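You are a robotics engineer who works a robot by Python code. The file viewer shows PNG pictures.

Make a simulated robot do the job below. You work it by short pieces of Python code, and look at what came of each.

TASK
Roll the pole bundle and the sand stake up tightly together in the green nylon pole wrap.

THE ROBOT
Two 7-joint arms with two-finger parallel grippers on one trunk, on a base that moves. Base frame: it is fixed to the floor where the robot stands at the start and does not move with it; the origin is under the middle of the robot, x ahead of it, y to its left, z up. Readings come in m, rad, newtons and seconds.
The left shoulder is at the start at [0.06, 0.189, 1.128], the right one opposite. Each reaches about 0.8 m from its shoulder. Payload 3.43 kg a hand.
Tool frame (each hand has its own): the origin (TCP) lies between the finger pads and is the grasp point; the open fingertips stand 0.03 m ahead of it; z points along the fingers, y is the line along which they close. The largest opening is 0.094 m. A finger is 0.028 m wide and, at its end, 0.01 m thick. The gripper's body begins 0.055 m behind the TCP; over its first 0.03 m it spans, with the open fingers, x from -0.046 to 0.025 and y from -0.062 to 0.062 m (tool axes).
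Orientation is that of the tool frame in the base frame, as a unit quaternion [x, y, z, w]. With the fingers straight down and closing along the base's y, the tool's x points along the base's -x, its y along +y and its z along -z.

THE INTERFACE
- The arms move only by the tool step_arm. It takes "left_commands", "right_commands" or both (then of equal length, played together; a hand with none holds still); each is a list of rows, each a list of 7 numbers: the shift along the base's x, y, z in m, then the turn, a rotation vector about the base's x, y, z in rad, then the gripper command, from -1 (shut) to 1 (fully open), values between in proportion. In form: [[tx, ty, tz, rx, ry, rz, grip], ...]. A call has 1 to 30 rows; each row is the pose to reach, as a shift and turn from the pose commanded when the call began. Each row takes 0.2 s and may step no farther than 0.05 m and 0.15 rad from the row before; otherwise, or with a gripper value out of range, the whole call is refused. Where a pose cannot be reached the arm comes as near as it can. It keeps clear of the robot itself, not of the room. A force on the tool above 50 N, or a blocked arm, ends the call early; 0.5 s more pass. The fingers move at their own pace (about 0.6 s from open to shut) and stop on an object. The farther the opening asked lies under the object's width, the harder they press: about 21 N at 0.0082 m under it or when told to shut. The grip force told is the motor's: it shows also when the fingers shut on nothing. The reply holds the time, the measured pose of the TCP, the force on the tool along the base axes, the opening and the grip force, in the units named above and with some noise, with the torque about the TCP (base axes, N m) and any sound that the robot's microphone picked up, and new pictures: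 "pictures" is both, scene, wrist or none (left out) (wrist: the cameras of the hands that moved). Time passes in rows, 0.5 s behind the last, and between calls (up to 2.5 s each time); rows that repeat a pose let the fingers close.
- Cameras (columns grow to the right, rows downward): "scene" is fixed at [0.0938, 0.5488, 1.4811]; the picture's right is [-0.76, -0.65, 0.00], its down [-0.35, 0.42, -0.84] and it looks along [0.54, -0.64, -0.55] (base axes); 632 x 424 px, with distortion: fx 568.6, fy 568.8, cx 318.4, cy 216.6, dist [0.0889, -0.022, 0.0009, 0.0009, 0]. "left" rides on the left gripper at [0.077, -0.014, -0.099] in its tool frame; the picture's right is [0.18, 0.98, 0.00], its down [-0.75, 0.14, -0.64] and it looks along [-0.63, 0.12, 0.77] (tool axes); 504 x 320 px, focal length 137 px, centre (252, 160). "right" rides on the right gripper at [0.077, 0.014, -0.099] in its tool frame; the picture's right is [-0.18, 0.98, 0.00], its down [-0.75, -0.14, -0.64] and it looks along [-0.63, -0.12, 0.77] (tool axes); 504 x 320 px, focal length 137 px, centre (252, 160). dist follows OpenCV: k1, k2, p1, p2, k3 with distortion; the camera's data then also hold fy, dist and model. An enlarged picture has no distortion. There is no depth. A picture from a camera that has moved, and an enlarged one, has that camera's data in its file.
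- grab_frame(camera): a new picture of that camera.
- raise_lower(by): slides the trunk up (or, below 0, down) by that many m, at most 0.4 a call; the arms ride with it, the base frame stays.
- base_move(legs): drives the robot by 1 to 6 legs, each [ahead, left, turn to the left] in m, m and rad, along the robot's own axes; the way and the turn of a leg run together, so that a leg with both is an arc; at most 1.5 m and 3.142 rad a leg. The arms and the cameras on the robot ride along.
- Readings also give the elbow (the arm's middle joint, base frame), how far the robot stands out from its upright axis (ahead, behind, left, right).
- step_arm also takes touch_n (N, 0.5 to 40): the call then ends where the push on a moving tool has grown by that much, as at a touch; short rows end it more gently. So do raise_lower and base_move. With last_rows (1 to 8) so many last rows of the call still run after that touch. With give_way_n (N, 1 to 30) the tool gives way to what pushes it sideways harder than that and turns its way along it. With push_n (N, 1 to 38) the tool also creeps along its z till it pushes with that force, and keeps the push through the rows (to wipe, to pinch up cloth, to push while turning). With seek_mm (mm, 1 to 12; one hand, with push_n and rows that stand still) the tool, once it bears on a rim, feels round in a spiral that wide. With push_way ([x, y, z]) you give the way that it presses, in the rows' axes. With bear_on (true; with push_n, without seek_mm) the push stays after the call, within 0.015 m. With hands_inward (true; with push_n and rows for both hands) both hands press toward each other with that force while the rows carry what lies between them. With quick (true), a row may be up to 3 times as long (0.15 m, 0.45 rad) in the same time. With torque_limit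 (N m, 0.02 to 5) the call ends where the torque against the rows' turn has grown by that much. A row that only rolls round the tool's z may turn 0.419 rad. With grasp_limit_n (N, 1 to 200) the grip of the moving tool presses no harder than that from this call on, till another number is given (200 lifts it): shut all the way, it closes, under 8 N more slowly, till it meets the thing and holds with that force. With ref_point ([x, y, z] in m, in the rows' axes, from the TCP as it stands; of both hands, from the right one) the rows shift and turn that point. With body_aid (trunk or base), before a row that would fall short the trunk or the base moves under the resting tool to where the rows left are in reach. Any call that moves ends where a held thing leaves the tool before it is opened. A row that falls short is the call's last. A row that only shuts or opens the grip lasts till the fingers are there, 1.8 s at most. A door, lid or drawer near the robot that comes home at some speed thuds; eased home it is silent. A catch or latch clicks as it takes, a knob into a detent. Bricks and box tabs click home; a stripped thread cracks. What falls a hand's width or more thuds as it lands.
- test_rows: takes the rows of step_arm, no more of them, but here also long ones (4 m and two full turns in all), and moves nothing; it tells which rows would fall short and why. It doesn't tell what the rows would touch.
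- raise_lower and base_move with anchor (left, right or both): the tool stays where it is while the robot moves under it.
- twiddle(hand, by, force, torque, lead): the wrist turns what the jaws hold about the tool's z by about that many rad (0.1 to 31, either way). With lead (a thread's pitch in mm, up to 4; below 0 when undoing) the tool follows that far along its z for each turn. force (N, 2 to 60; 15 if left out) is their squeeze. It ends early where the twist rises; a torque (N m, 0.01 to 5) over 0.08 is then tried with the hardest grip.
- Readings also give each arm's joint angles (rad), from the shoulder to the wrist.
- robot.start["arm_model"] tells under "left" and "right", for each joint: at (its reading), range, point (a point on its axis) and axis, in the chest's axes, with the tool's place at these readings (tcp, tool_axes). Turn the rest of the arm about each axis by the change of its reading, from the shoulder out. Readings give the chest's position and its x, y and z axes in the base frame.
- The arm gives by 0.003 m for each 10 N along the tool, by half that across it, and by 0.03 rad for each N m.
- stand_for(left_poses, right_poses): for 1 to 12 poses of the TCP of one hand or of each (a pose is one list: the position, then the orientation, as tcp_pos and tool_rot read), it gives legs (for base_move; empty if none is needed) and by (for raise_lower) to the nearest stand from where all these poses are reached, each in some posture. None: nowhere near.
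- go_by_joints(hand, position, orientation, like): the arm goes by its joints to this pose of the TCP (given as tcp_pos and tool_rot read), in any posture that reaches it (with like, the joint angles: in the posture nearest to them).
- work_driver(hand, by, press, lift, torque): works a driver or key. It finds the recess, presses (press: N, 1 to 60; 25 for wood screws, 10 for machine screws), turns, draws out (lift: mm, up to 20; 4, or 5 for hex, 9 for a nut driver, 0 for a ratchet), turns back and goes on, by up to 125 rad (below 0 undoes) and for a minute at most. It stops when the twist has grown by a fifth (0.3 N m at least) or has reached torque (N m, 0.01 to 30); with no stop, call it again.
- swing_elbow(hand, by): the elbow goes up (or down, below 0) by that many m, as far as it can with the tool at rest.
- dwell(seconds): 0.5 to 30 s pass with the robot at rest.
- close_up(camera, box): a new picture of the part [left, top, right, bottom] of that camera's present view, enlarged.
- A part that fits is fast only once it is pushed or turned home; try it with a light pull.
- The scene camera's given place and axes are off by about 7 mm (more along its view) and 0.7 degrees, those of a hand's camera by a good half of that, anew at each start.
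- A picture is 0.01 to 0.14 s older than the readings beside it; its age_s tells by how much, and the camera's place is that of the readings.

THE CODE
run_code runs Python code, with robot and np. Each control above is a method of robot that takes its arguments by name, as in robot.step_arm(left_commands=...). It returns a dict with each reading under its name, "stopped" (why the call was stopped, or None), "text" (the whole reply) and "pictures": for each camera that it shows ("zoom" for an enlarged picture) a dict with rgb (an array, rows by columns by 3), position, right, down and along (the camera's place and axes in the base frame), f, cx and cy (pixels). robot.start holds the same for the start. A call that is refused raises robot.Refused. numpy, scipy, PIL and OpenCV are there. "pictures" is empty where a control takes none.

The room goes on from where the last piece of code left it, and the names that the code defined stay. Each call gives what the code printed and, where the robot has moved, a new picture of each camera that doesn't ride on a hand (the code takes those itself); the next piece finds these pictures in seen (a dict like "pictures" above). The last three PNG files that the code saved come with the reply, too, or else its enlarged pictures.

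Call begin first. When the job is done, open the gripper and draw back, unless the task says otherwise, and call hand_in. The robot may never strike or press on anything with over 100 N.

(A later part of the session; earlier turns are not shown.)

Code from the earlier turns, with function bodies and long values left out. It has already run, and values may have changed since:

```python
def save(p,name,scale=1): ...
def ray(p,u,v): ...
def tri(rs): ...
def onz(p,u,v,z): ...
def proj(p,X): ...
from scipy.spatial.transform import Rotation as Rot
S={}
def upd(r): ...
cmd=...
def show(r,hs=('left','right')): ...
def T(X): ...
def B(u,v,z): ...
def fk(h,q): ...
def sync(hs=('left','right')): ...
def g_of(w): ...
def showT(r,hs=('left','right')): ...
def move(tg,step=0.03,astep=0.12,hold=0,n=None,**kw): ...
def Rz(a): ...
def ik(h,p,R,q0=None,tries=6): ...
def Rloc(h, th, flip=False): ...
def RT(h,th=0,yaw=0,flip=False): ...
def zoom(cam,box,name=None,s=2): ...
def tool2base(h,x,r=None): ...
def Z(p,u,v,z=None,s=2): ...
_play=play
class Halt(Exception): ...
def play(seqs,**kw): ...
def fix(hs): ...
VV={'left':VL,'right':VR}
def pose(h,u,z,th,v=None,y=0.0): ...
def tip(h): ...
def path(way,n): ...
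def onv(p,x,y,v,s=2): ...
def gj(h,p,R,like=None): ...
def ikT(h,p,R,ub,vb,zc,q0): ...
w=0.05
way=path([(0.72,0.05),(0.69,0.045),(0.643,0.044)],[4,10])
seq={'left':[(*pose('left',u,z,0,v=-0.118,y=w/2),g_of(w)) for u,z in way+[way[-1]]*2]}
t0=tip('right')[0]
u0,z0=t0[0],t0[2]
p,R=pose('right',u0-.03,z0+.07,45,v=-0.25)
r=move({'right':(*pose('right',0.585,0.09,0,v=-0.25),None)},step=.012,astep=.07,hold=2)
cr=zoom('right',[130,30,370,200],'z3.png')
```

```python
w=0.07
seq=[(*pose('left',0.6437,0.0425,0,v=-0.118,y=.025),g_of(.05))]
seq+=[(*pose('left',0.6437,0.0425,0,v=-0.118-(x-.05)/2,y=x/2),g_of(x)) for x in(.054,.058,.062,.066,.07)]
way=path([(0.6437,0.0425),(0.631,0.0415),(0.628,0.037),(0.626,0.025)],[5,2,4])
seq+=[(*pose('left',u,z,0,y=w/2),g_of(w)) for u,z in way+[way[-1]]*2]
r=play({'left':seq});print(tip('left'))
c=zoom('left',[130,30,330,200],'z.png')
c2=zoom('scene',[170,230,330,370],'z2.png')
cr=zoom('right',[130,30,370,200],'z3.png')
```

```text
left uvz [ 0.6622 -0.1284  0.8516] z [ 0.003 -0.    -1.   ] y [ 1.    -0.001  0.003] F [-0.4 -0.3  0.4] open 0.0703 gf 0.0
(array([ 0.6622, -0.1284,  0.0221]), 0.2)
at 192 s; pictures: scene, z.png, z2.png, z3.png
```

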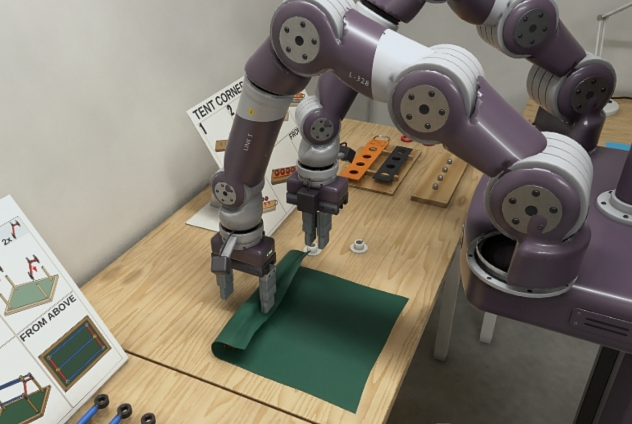

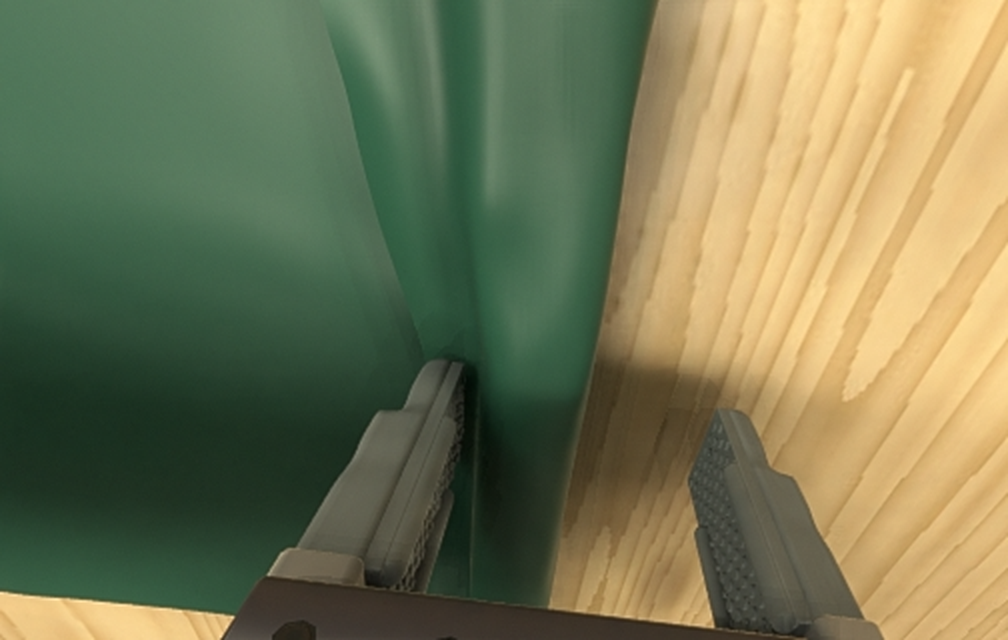

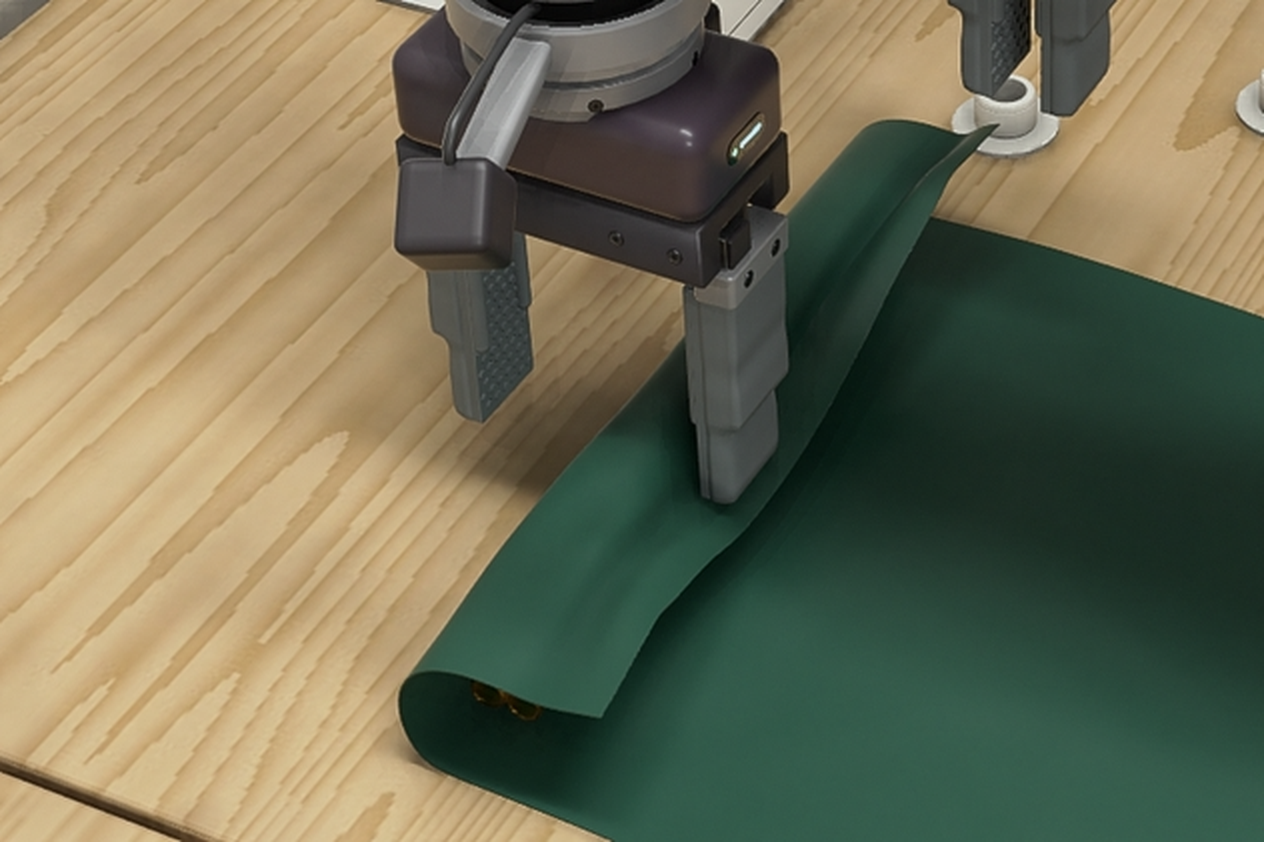

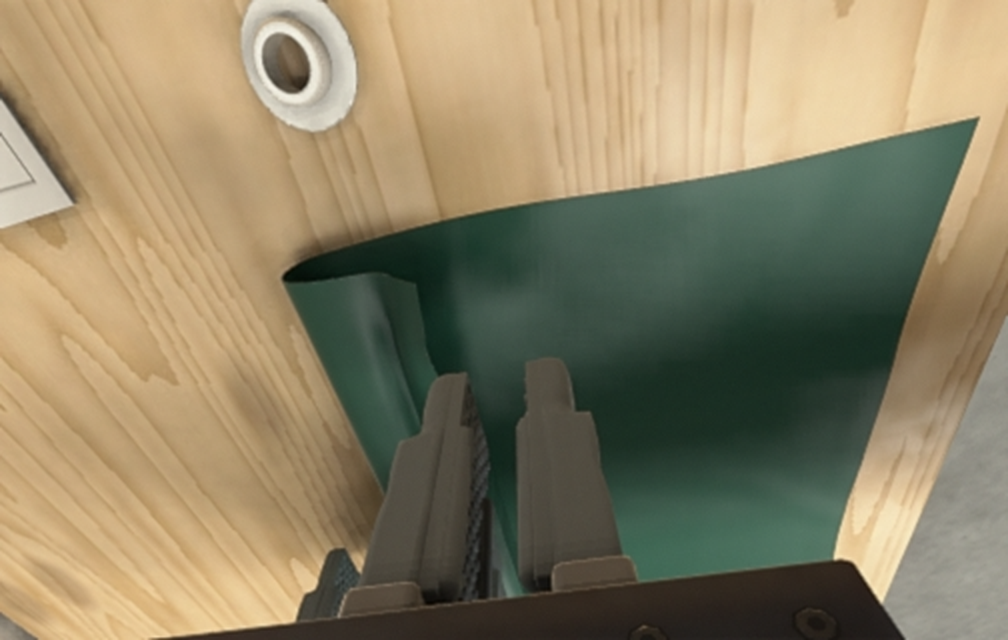

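```python
fix(['left','right']);print(tip('left'))
way=path([(0.627,0.022),(0.626,0.0045)],[6])
r=play({'left':[(*pose('left',u,z,0,y=w/2),g_of(w)) for u,z in way+[way[-1]]*2]});print(tip('left'))
c=zoom('left',[130,30,330,200],'z.png')
r=play({'left':[(*pose('left',0.626,0.0045,0,y=x/2),g_of(x)) for x in list(np.arange(.066,.0335,-.004))+[.034]*2]});print(tip('left'))
c=zoom('left',[130,30,330,200],'z3.png')
c2=zoom('scene',[170,230,330,370],'z2.png')
```

```text
(array([ 0.6622, -0.1284,  0.0222]), 0.2)
left uvz [ 0.659  -0.1286  0.8368] z [ 0.003 -0.    -1.   ] y [ 1.    -0.001  0.003] F [ 0.1  0.2 -0.3] open 0.0703 gf 0.0
(array([ 0.6591, -0.1286,  0.0073]), 0.2)
left uvz [ 0.6417 -0.1293  0.8355] z [ 0.     0.003 -1.   ] y [1. 0. 0.] F [ 1.2 -0.6 -0.7] open 0.0317 gf 0.2
(array([ 0.6417, -0.1292,  0.006 ]), 0.0)
at 197 s; pictures: scene, z.png, z3.png, z2.png
```

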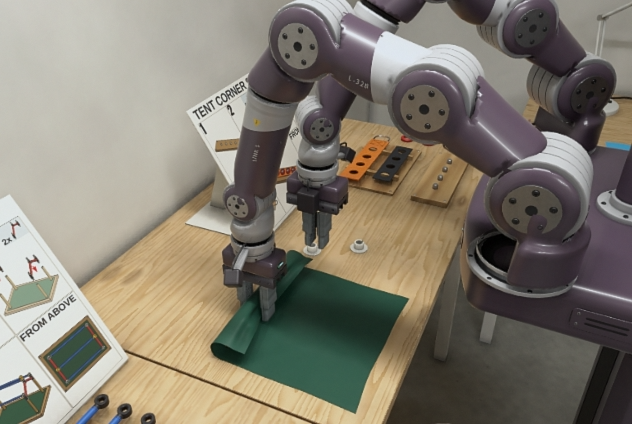

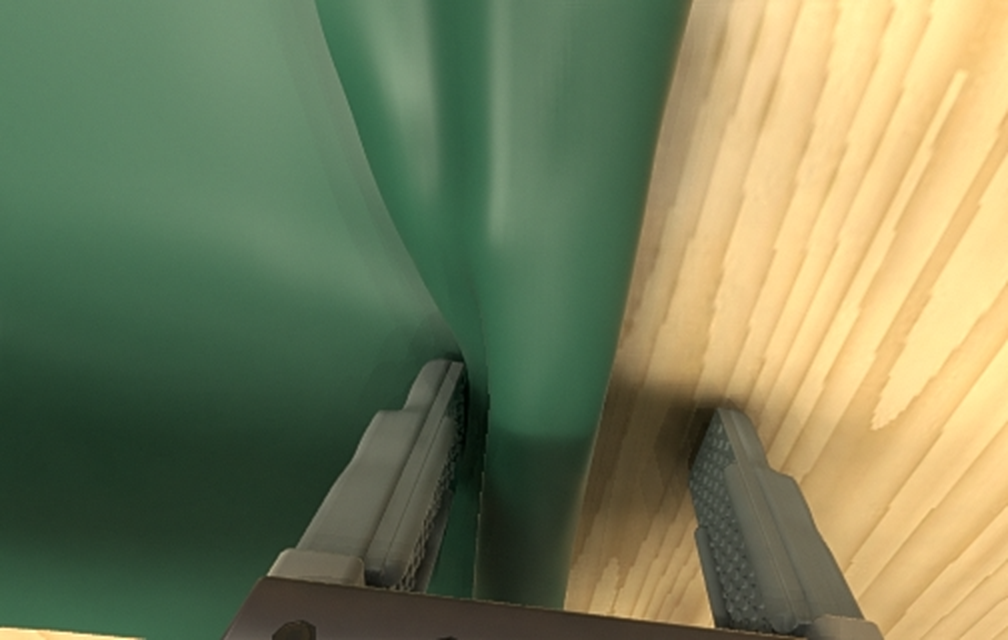

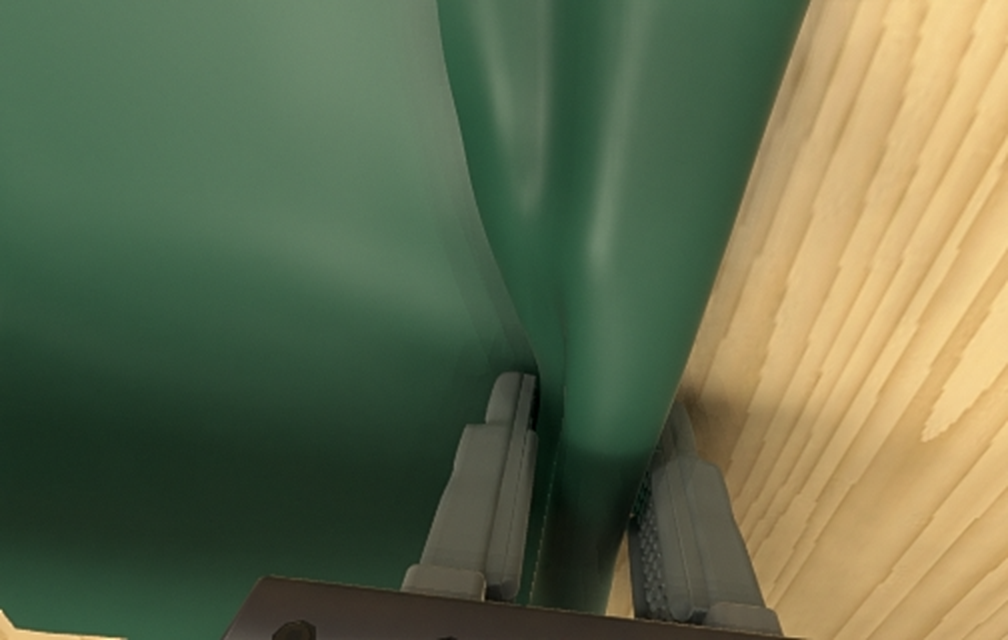

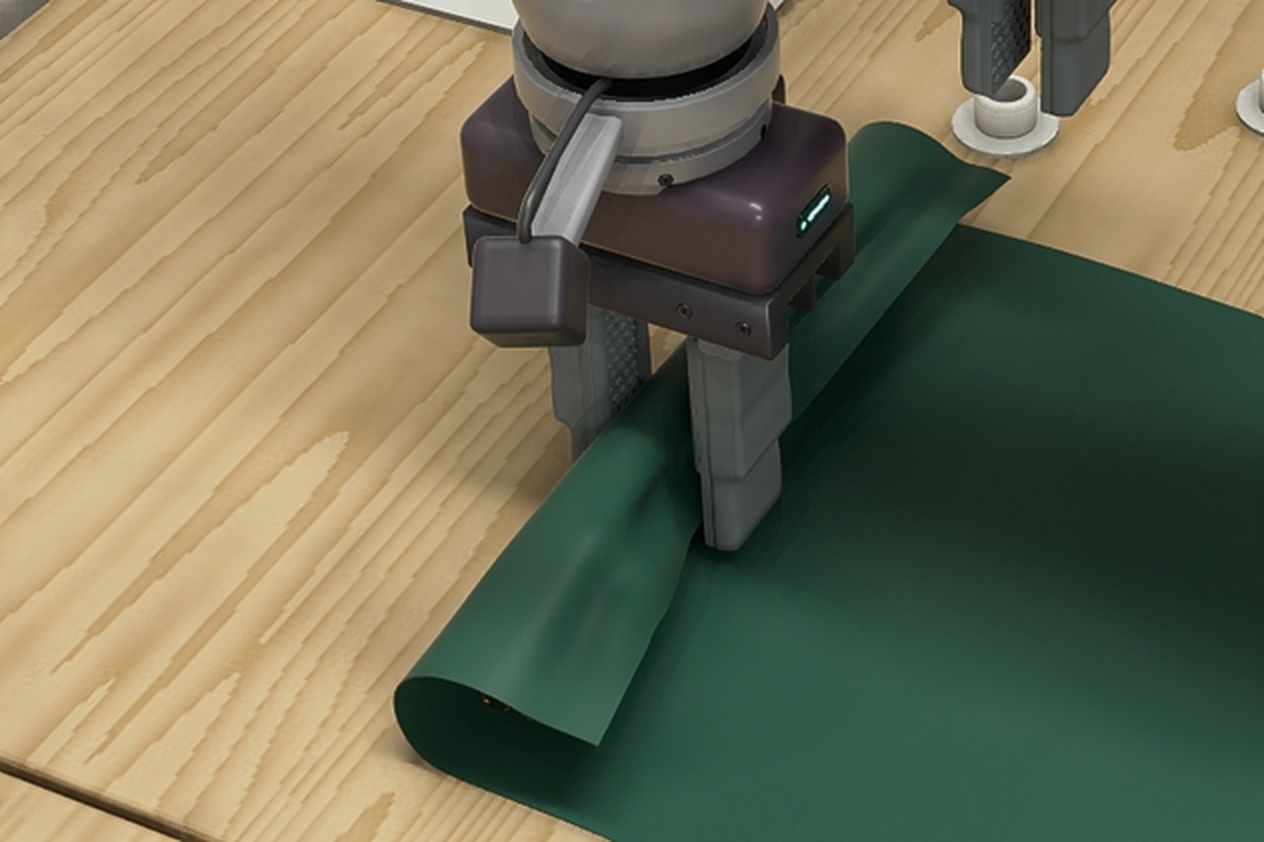

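```python
def servo(h,u,z,th,v=None,y=0.0,g=None,tol=0.0008,it=3):
    p,R=pose(h,u,z,th,v=v,y=y)
    for i in range(it):
        m=np.array(S[h+'_tcp_pos']);e=p-m
        if np.linalg.norm(e)<tol and i>0:break
        r=move({h:(cmd[h]['p']+e,R,g)},step=.004,hold=1,quiet=True)
    cmd[h]['p']=p.copy() if np.linalg.norm(p-np.array(S[h+'_tcp_pos']))<.002 else np.array(S[h+'_tcp_pos'])
servo('left',0.642,0.0037,0);print(tip('left'),S['left_ft_force'])
r=move({'left':(None,None,-1)},hold=2)
VV['right']=VR=-0.236
w=0.07
move({'right':(*pose('right',0.655,0.085,0,y=w/2),g_of(w))},step=.012,hold=1)
move({'right':(*pose('right',0.655,0.047,0,y=w/2),g_of(w))},step=.008,hold=1)
fix(['right']);print(tip('right'))
c=zoom('left',[130,30,330,200],'z.png')
cr=zoom('right',[170,30,370,200],'z3.png')
c2=zoom('scene',[170,230,330,370],'z2.png')
```

```text
(array([ 0.6419, -0.1281,  0.0046]), -0.1) [0.4, -0.7, -0.5]
left uvz [ 0.6419 -0.1277  0.8343] z [-0.003  0.    -1.   ] y [ 1.     0.    -0.003] F [ 0.7 -0.4  0.9] open 0.0249 gf 21.1
right uvz [ 0.6888 -0.2355  0.9141] z [ 0.002 -0.003 -1.   ] y [-1.     0.002 -0.002] F [-0.5  0.  -1.1] open 0.0695 gf 0.0
right uvz [ 0.6916 -0.2365  0.8762] z [ 0.002 -0.003 -1.   ] y [-1.     0.002 -0.002] F [ 0.2  0.  -0.2] open 0.0695 gf 0.1
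(array([ 0.6917, -0.2364,  0.047 ]), 0.3)
at 204 s; pictures: scene, z.png, z3.png, z2.png
```

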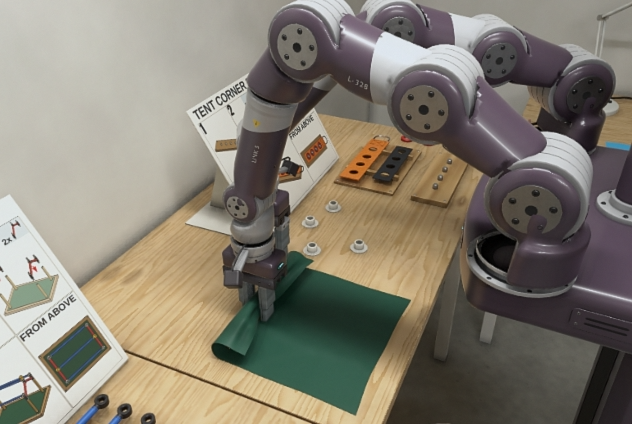

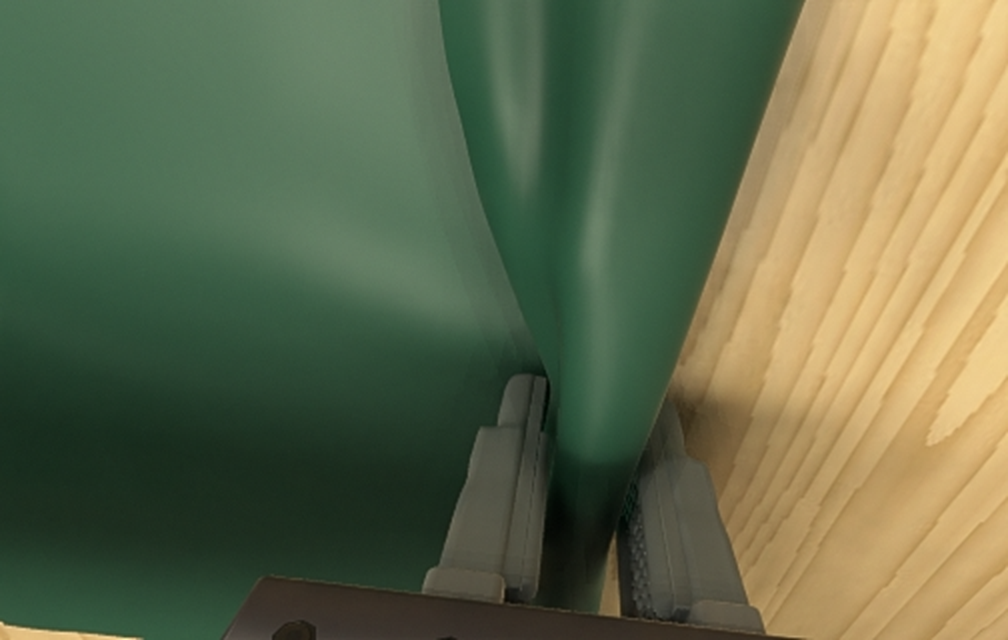

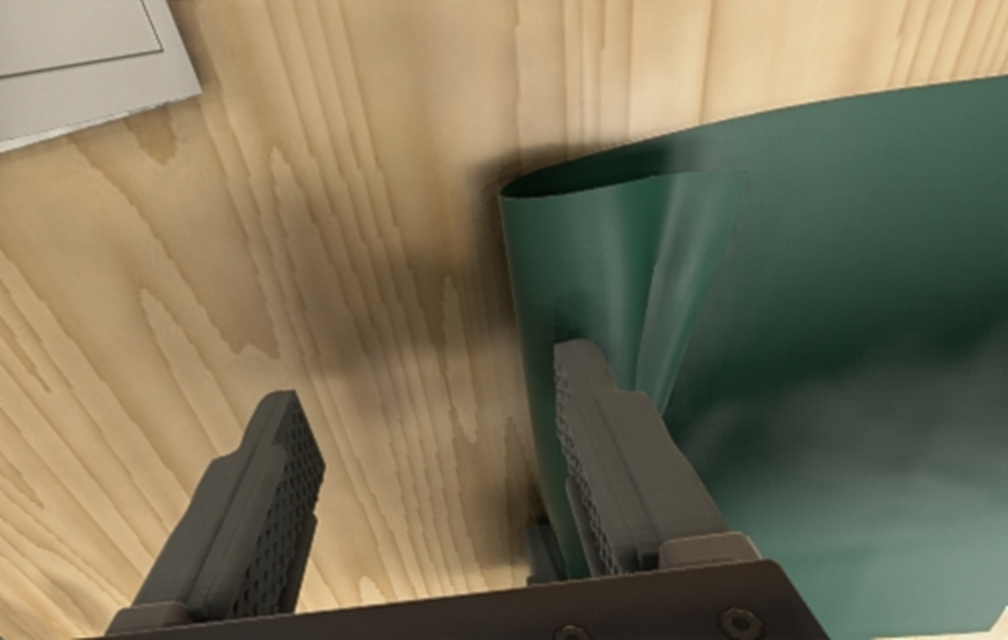

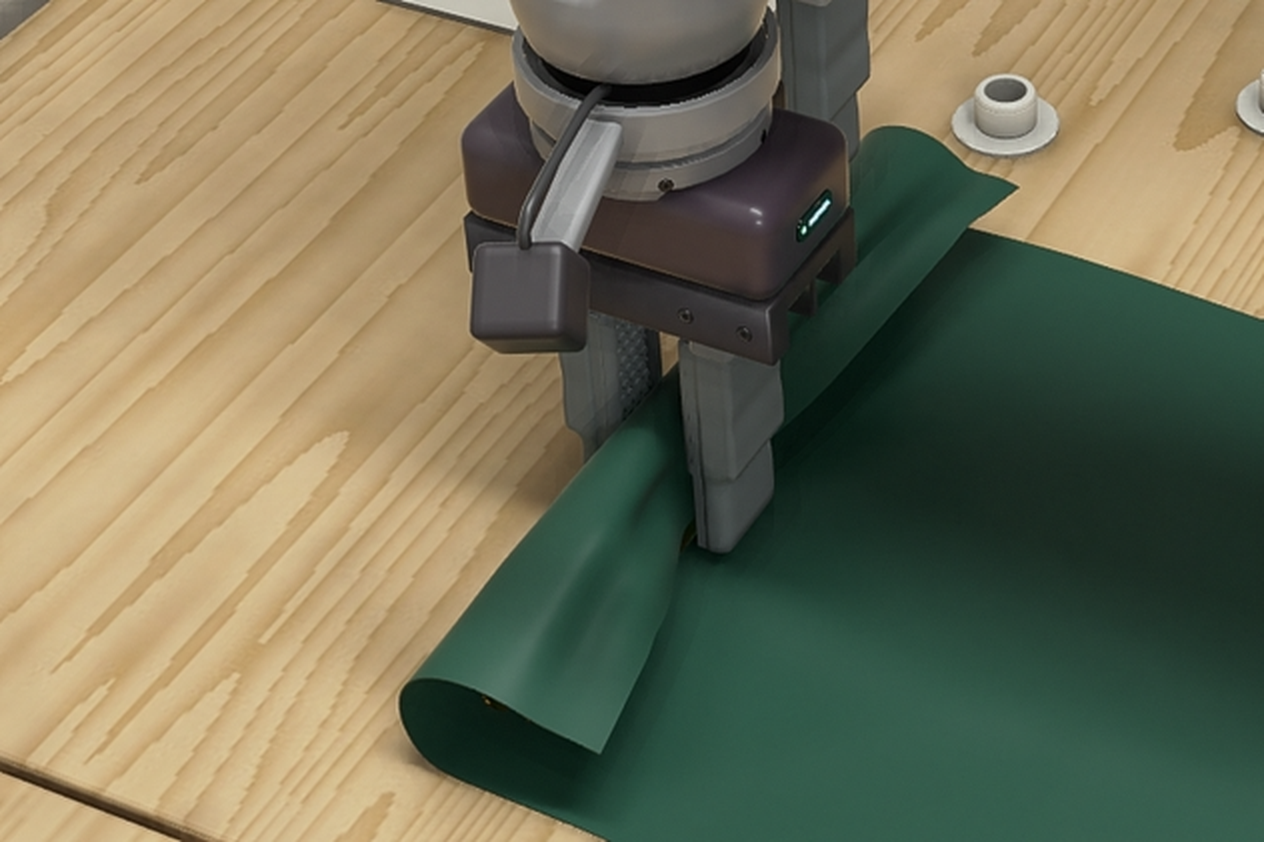

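```python
def wipe(h,uf,v=None,u0=0.655,w=0.07,ztop=0.0415,zb=0.004,wc=0.032):
    way=path([(u0,0.047),(u0-.008,ztop),(uf+.005,ztop),(uf+.002,ztop-.005),(uf,0.025),(uf,zb)],[2,4,2,4,6])
    r=play({h:[(*pose(h,u,z,0,v=v,y=w/2),g_of(w)) for u,z in way+[way[-1]]]},quiet=True);print(tip(h),T(r[h+'_ft_force']))
    r=play({h:[(*pose(h,uf,zb,0,v=v,y=x/2),g_of(x)) for x in list(np.arange(w-.004,wc,-.004))+[wc]*2]},quiet=True);print(tip(h),T(r[h+'_ft_force']),r[h+'_opening'],r[h+'_finger_force'])
wipe('right',0.6265)
cr=zoom('right',[170,30,370,200],'z.png')
servo('right',0.642,0.0037,0);print(tip('right'))
r=move({'right':(None,None,-1)},hold=2);showT(r)
cr=zoom('right',[170,30,370,200],'z3.png')
c2=zoom('scene',[170,230,330,370],'z2.png')
```

```text
(array([ 0.6623, -0.2353,  0.0035]), -0.3) [-0.46   -0.9102 -0.4   ]
(array([ 0.6416, -0.2357,  0.0038]), -0.2) [0.1174 0.7976 0.2   ] 0.0305 0.1
(array([ 0.6411, -0.2357,  0.0041]), -0.5)
right uvz [ 0.6413 -0.2357  0.834 ] z [-0.005  0.004 -1.   ] y [-1.    -0.     0.005] F [ 0.9 -1.   0.5] open 0.0253 gf 21.4
left uvz [ 0.6419 -0.1276  0.8346] z [-0.006  0.001 -1.   ] y [ 1.     0.    -0.006] F [-0.1  1.   0.9] open 0.0249 gf 20.9
right uvz [ 0.6413 -0.2357  0.834 ] z [-0.005  0.004 -1.   ] y [-1.    -0.     0.005] F [ 0.9 -1.   0.5] open 0.0253 gf 21.4
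at 213 s; pictures: scene, z.png, z3.png, z2.png
```

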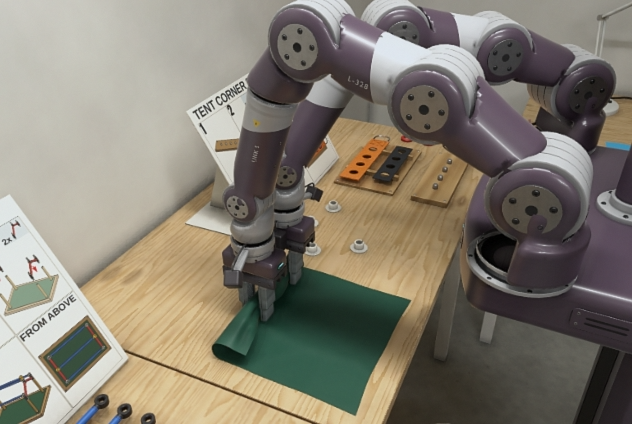

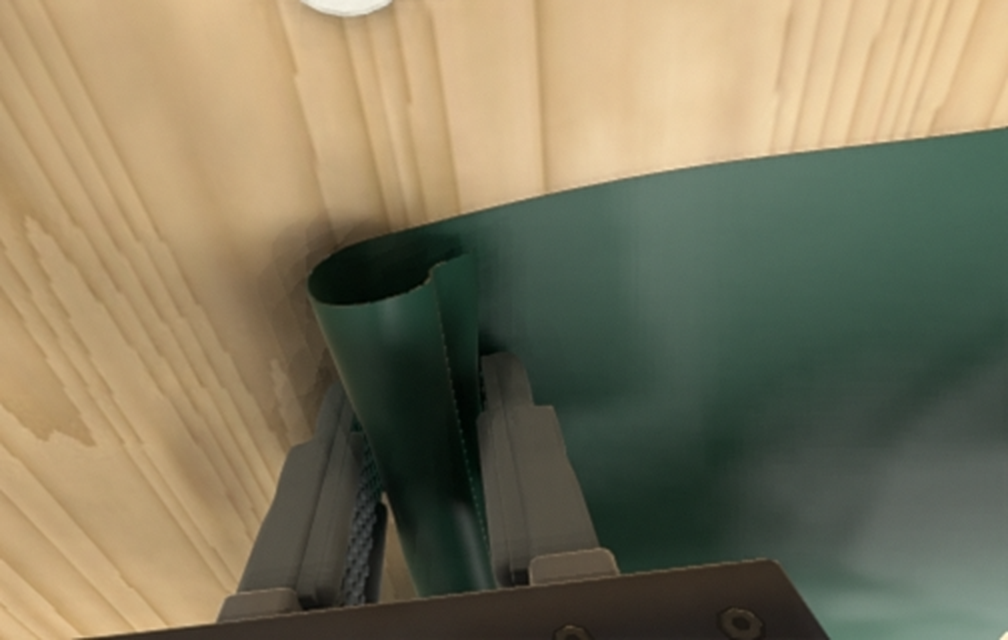

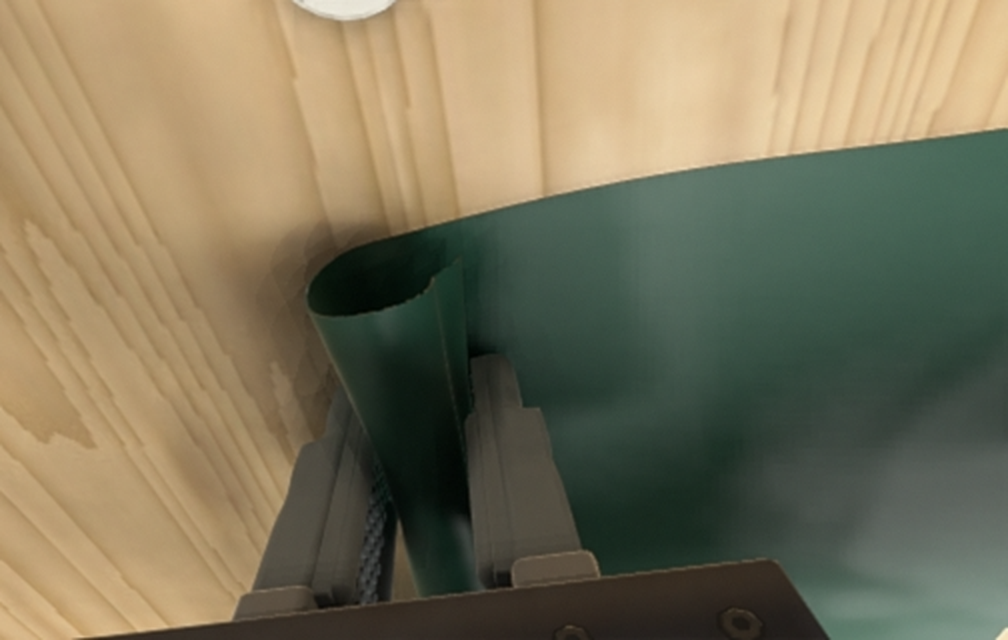

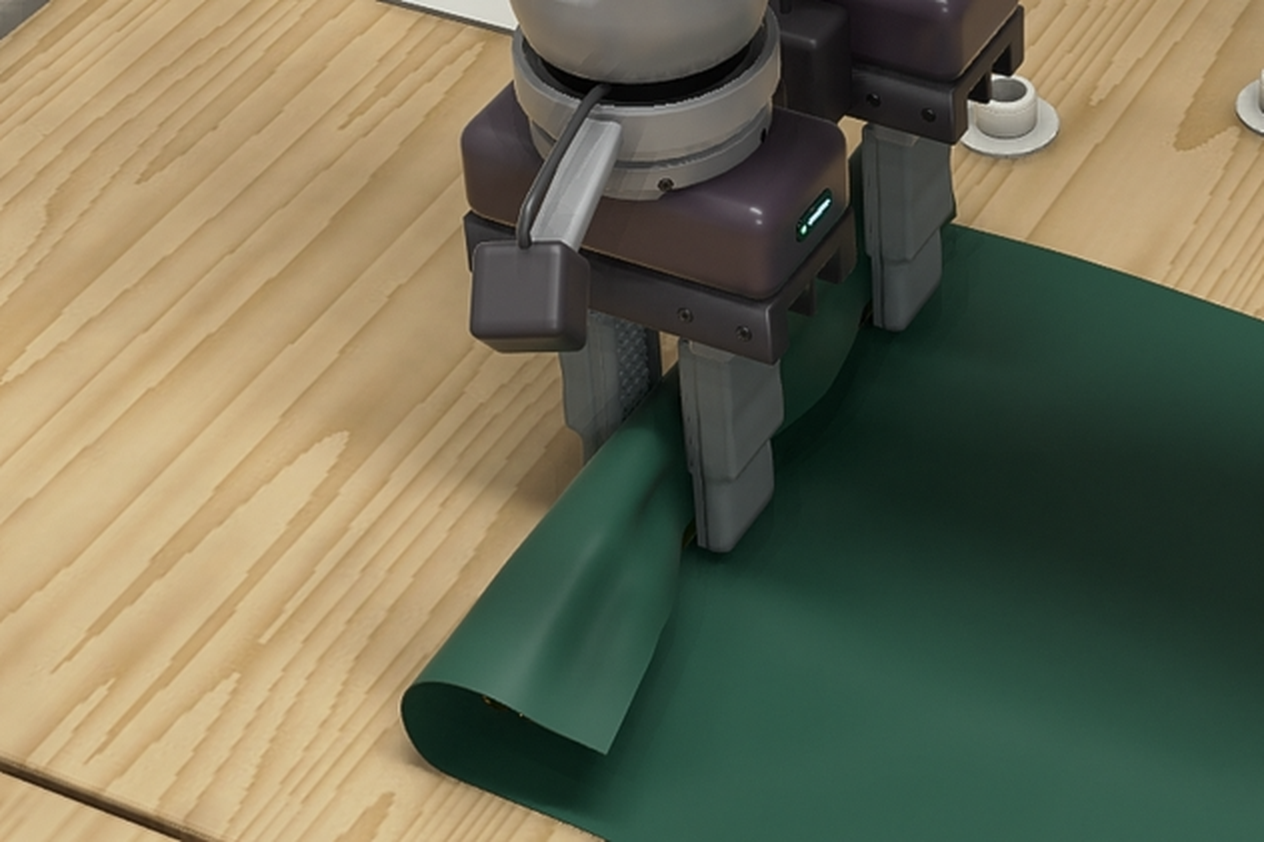

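```python
move({'left':(*pose('left',0.642,0.0045,0),g_of(.04))},hold=2,quiet=True)
move({'left':(*pose('left',0.642,0.052,0),None)},step=.008,quiet=True)
move({'left':(*pose('left',0.655,0.055,0,v=-0.10,y=.035),g_of(.07))},step=.008,hold=1,quiet=True)
c2=zoom('scene',[170,230,330,370],'z3.png')
move({'left':(*pose('left',0.655,0.047,0,v=-0.062,y=.035),g_of(.07))},step=.008,hold=1,quiet=True)
fix(['left'])
wipe('left',0.621,v=-0.062,wc=0.038)
c=zoom('left',[130,30,330,200],'z.png')
c2=zoom('scene',[170,230,330,370],'z2.png')
```

```text
(array([ 0.6566, -0.0622,  0.0028]), -0.3) [1.1774 0.5037 0.6   ]
(array([ 0.6395, -0.0594,  0.0043]), 0.1) [ 0.9369 -0.3636  0.    ] 0.0382 0.0
at 225 s; pictures: scene, z3.png, z.png, z2.png
```

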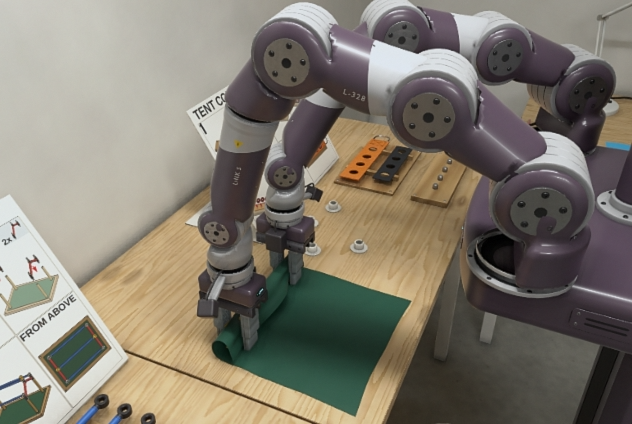

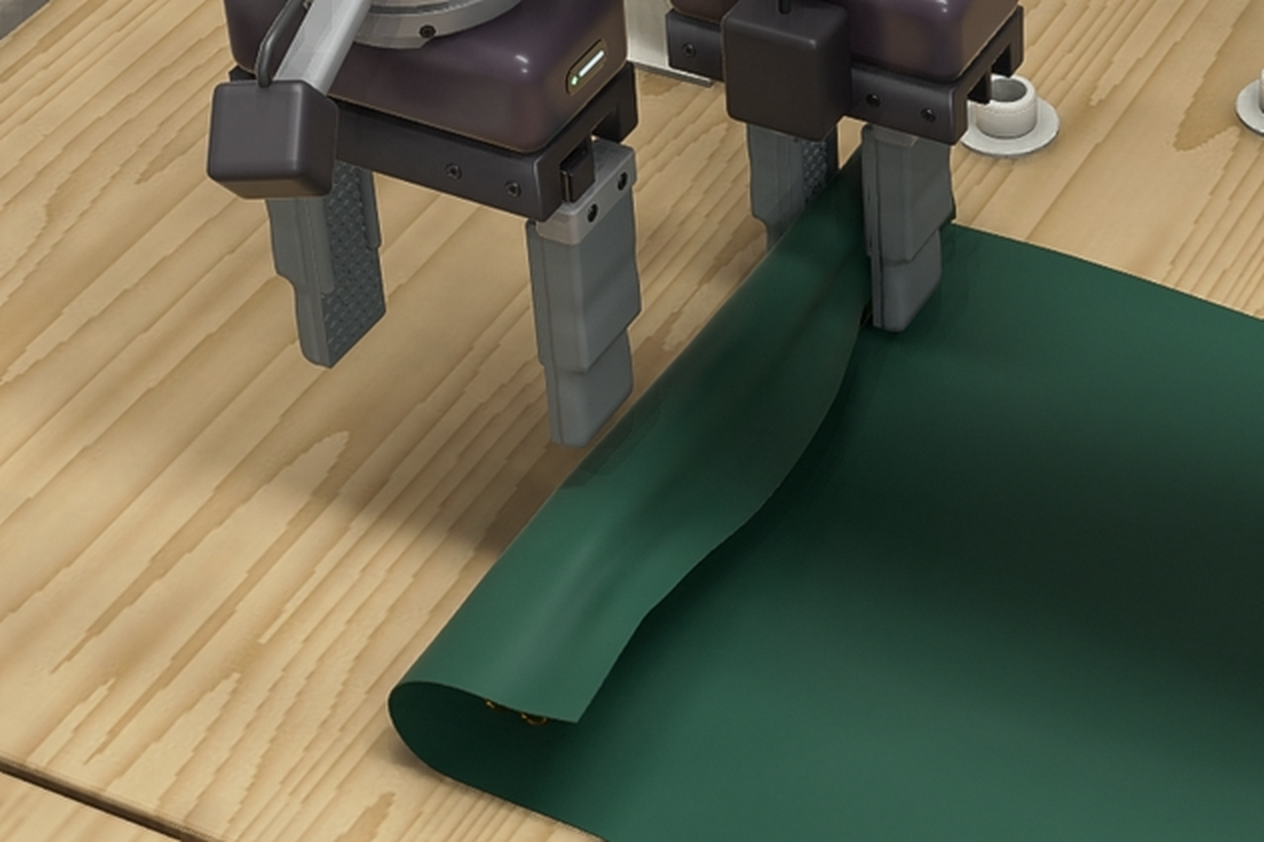

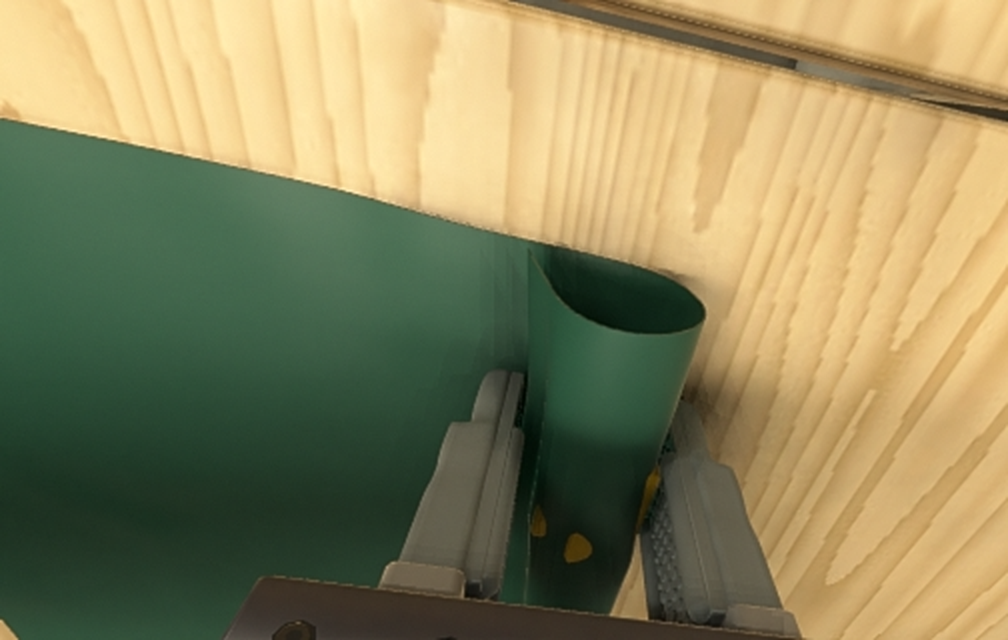

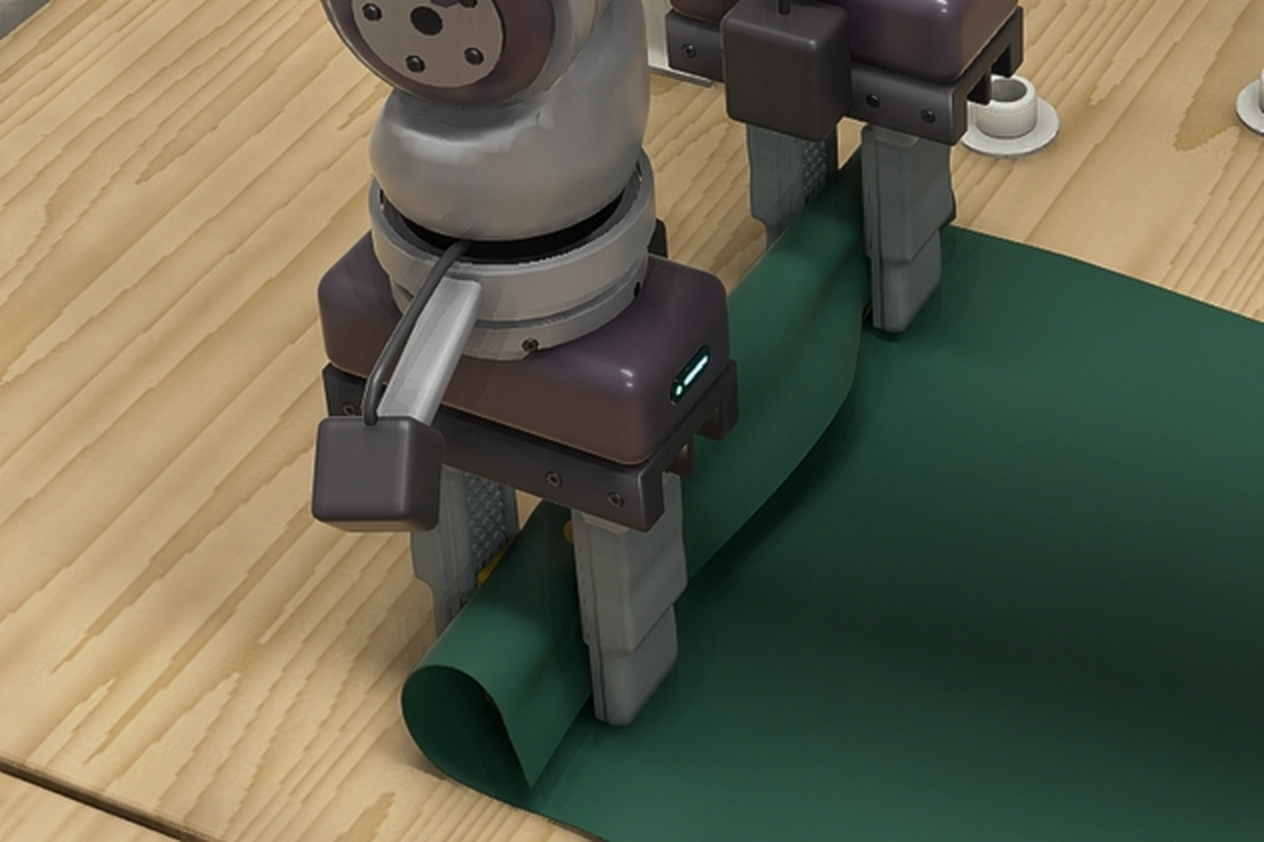

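```python
sync(['left'])
move({'left':(*pose('left',0.640,0.0045,0,v=-0.06),g_of(.048))},hold=2,quiet=True)
move({'left':(*pose('left',0.640,0.054,0,v=-0.06),None)},step=.008,quiet=True)
VV['left']=VL=-0.127
move({'left':(*pose('left',0.655,0.055,0,y=.035),g_of(.07))},step=.01,hold=1,quiet=True)
move({'left':(*pose('left',0.655,0.047,0,y=.035),g_of(.07))},step=.008,hold=1,quiet=True)
fix(['left'])
wipe('left',0.6265)
servo('left',0.6415,0.0037,0);print(tip('left'))
r=move({'left':(None,None,-1)},hold=2);showT(r)
c=zoom('left',[130,0,330,200],'z.png')
c2=zoom('scene',[170,230,330,370],'z2.png')
```

```text
(array([ 0.6626, -0.1263,  0.0036]), -0.3) [ 0.1765  0.2624 -0.2   ]
(array([ 0.6422, -0.1266,  0.0041]), -0.1) [ 0.8616  0.4875 -0.9   ] 0.0314 0.0
(array([ 0.642 , -0.1276,  0.0037]), -0.1)
left uvz [ 0.6422 -0.1277  0.8336] z [-0.003 -0.002 -1.   ] y [ 1.     0.003 -0.003] F [ 0.7 -0.7  1.8] open 0.0254 gf 20.7
left uvz [ 0.6422 -0.1277  0.8336] z [-0.003 -0.002 -1.   ] y [ 1.     0.003 -0.003] F [ 0.7 -0.7  1.8] open 0.0254 gf 20.7
right uvz [ 0.6425 -0.2362  0.8332] z [-0.006  0.005 -1.   ] y [-1.    -0.     0.006] F [-0.1  1.5  0.8] open 0.0253 gf 20.7
at 239 s; pictures: scene, z.png, z2.png
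```

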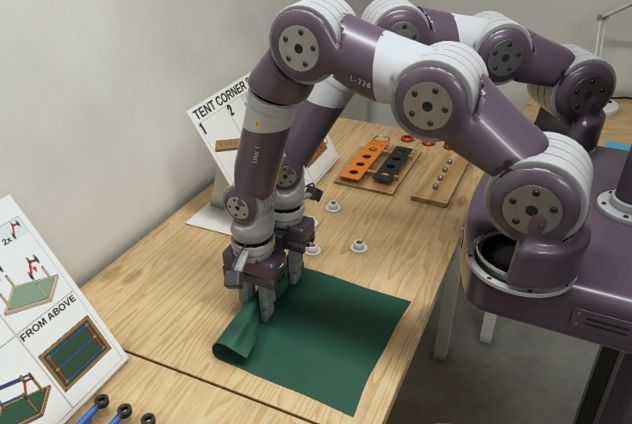

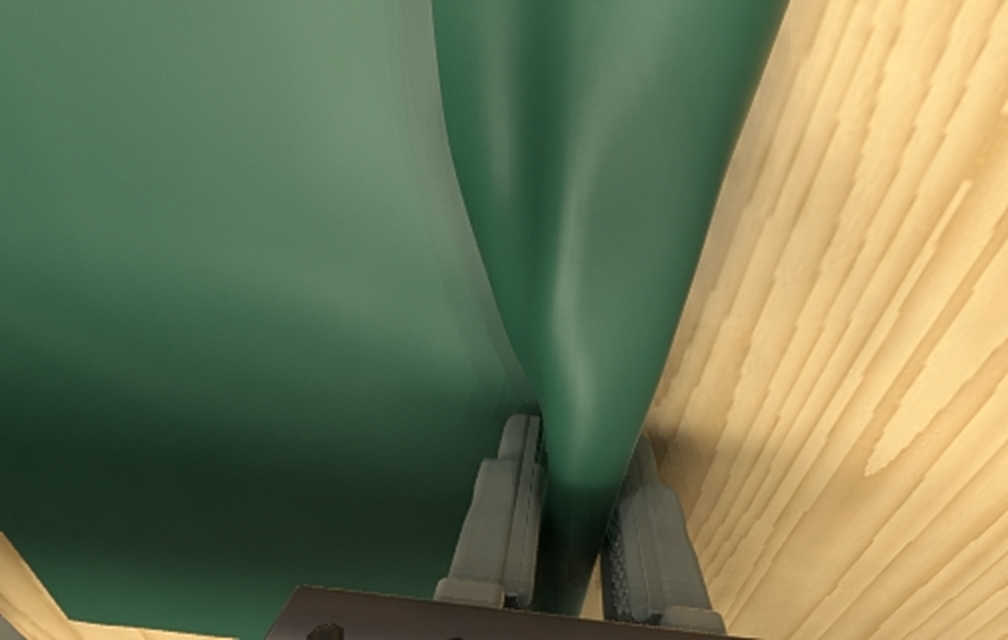

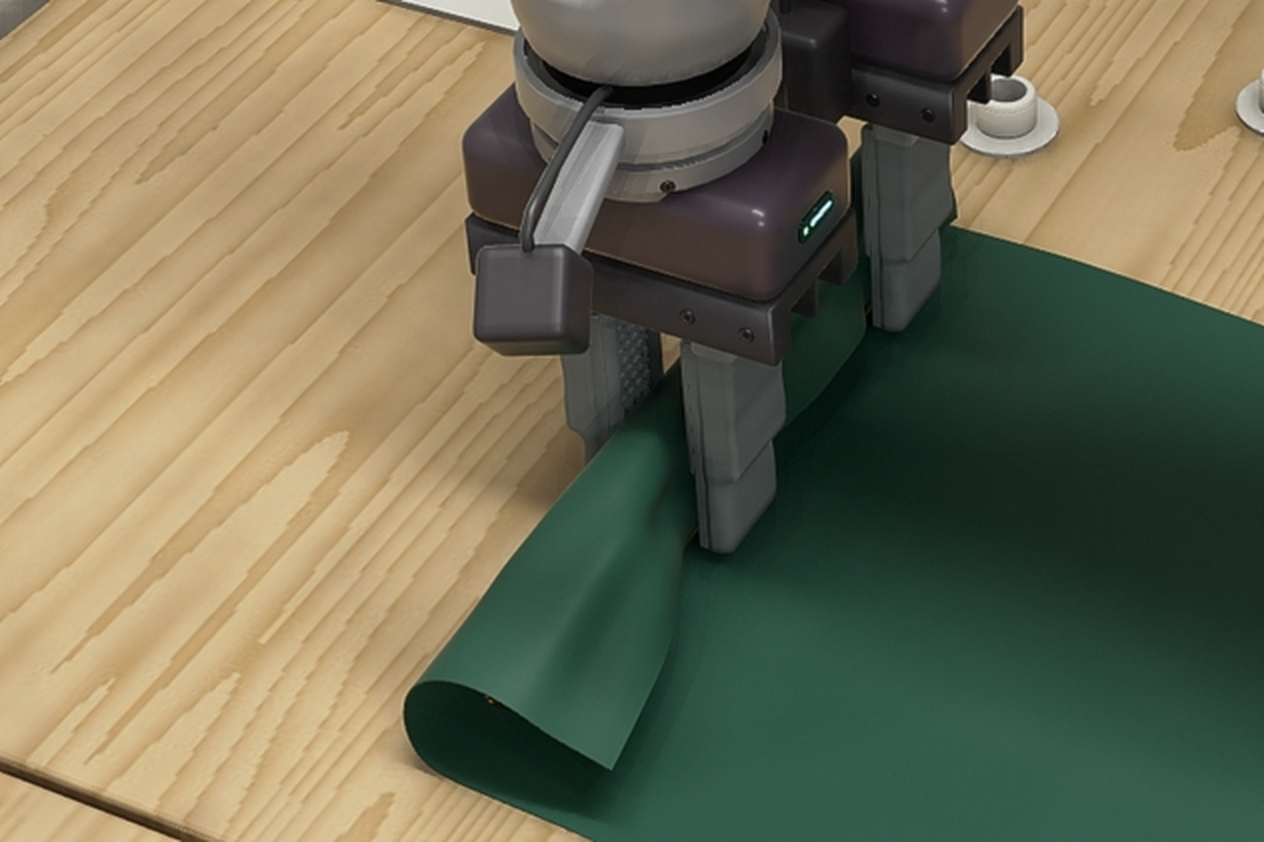

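```python
sync()
for q in[(285,440),(718,480),(332,367),(681,408)]:
    p=robot.grab_frame(camera='left')['pictures']['left'];o,d=ray(p,q[0]/2,q[1]/2)
    Rt=Rot.from_quat(S['left_tool_rot']);o=Rt.inv().apply(o-np.array(S['left_tcp_pos']));d=Rt.inv().apply(d)
    print(q,o+d*(0.025-o[0])/d[0])
def zs(th,extra): return 0.004+0.0227*np.sin(np.radians(th))+extra
def stroke(hs,ways,**kw):
    return play({h:[(*pose(h,*w),-1) for w in ways] for h in hs},**kw)
ths=np.arange(0,61,3)
ways=[(0.642+0.004*th/60,zs(th,0.002+0.016*min(1,th/50)),th) for th in ths]
_play({h:[(*pose(h,*w),-1) for w in ways] for h in VV},test=True)
r=stroke(VV,ways[:12]+[ways[11]]);print(tip('left'),tip('right'),r['left_joint angles'],r['right_joint angles'])
c=zoom('left',[130,0,330,200],'z.png')
cr=zoom('right',[170,30,370,200],'z3.png')
c2=zoom('scene',[170,230,330,370],'z2.png')
```

```text
(285, 440) [ 0.025  -0.0447 -0.077 ]
(718, 480) [ 0.025   0.0392 -0.0776]
(332, 367) [ 0.025  -0.0445 -0.0606]
(681, 408) [ 0.025   0.0399 -0.0607]
every row is in reach
left uvz [ 0.6256 -0.1277  0.8526] z [ 0.547 -0.002 -0.837] y [0.837 0.004 0.547] F [ 0.8 -0.3 -1.4] open 0.0252 gf 21.0
right uvz [ 0.6269 -0.2343  0.853 ] z [ 0.541 -0.004 -0.841] y [-0.841 -0.006 -0.541] F [-1.3  1.5 -0.9] open 0.0253 gf 20.8
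(array([ 0.642 , -0.1278,  0.028 ]), 33.1) (array([ 0.6431, -0.2344,  0.0283]), 32.8) [-0.003, 0.698, 0.527, 2.032, 0.002, -0.696, -1.569] [-0.787, 0.689, 0.693, 1.445, -1.838, 0.412, 0.986]
at 242 s; pictures: scene, z.png, z3.png, z2.png
```

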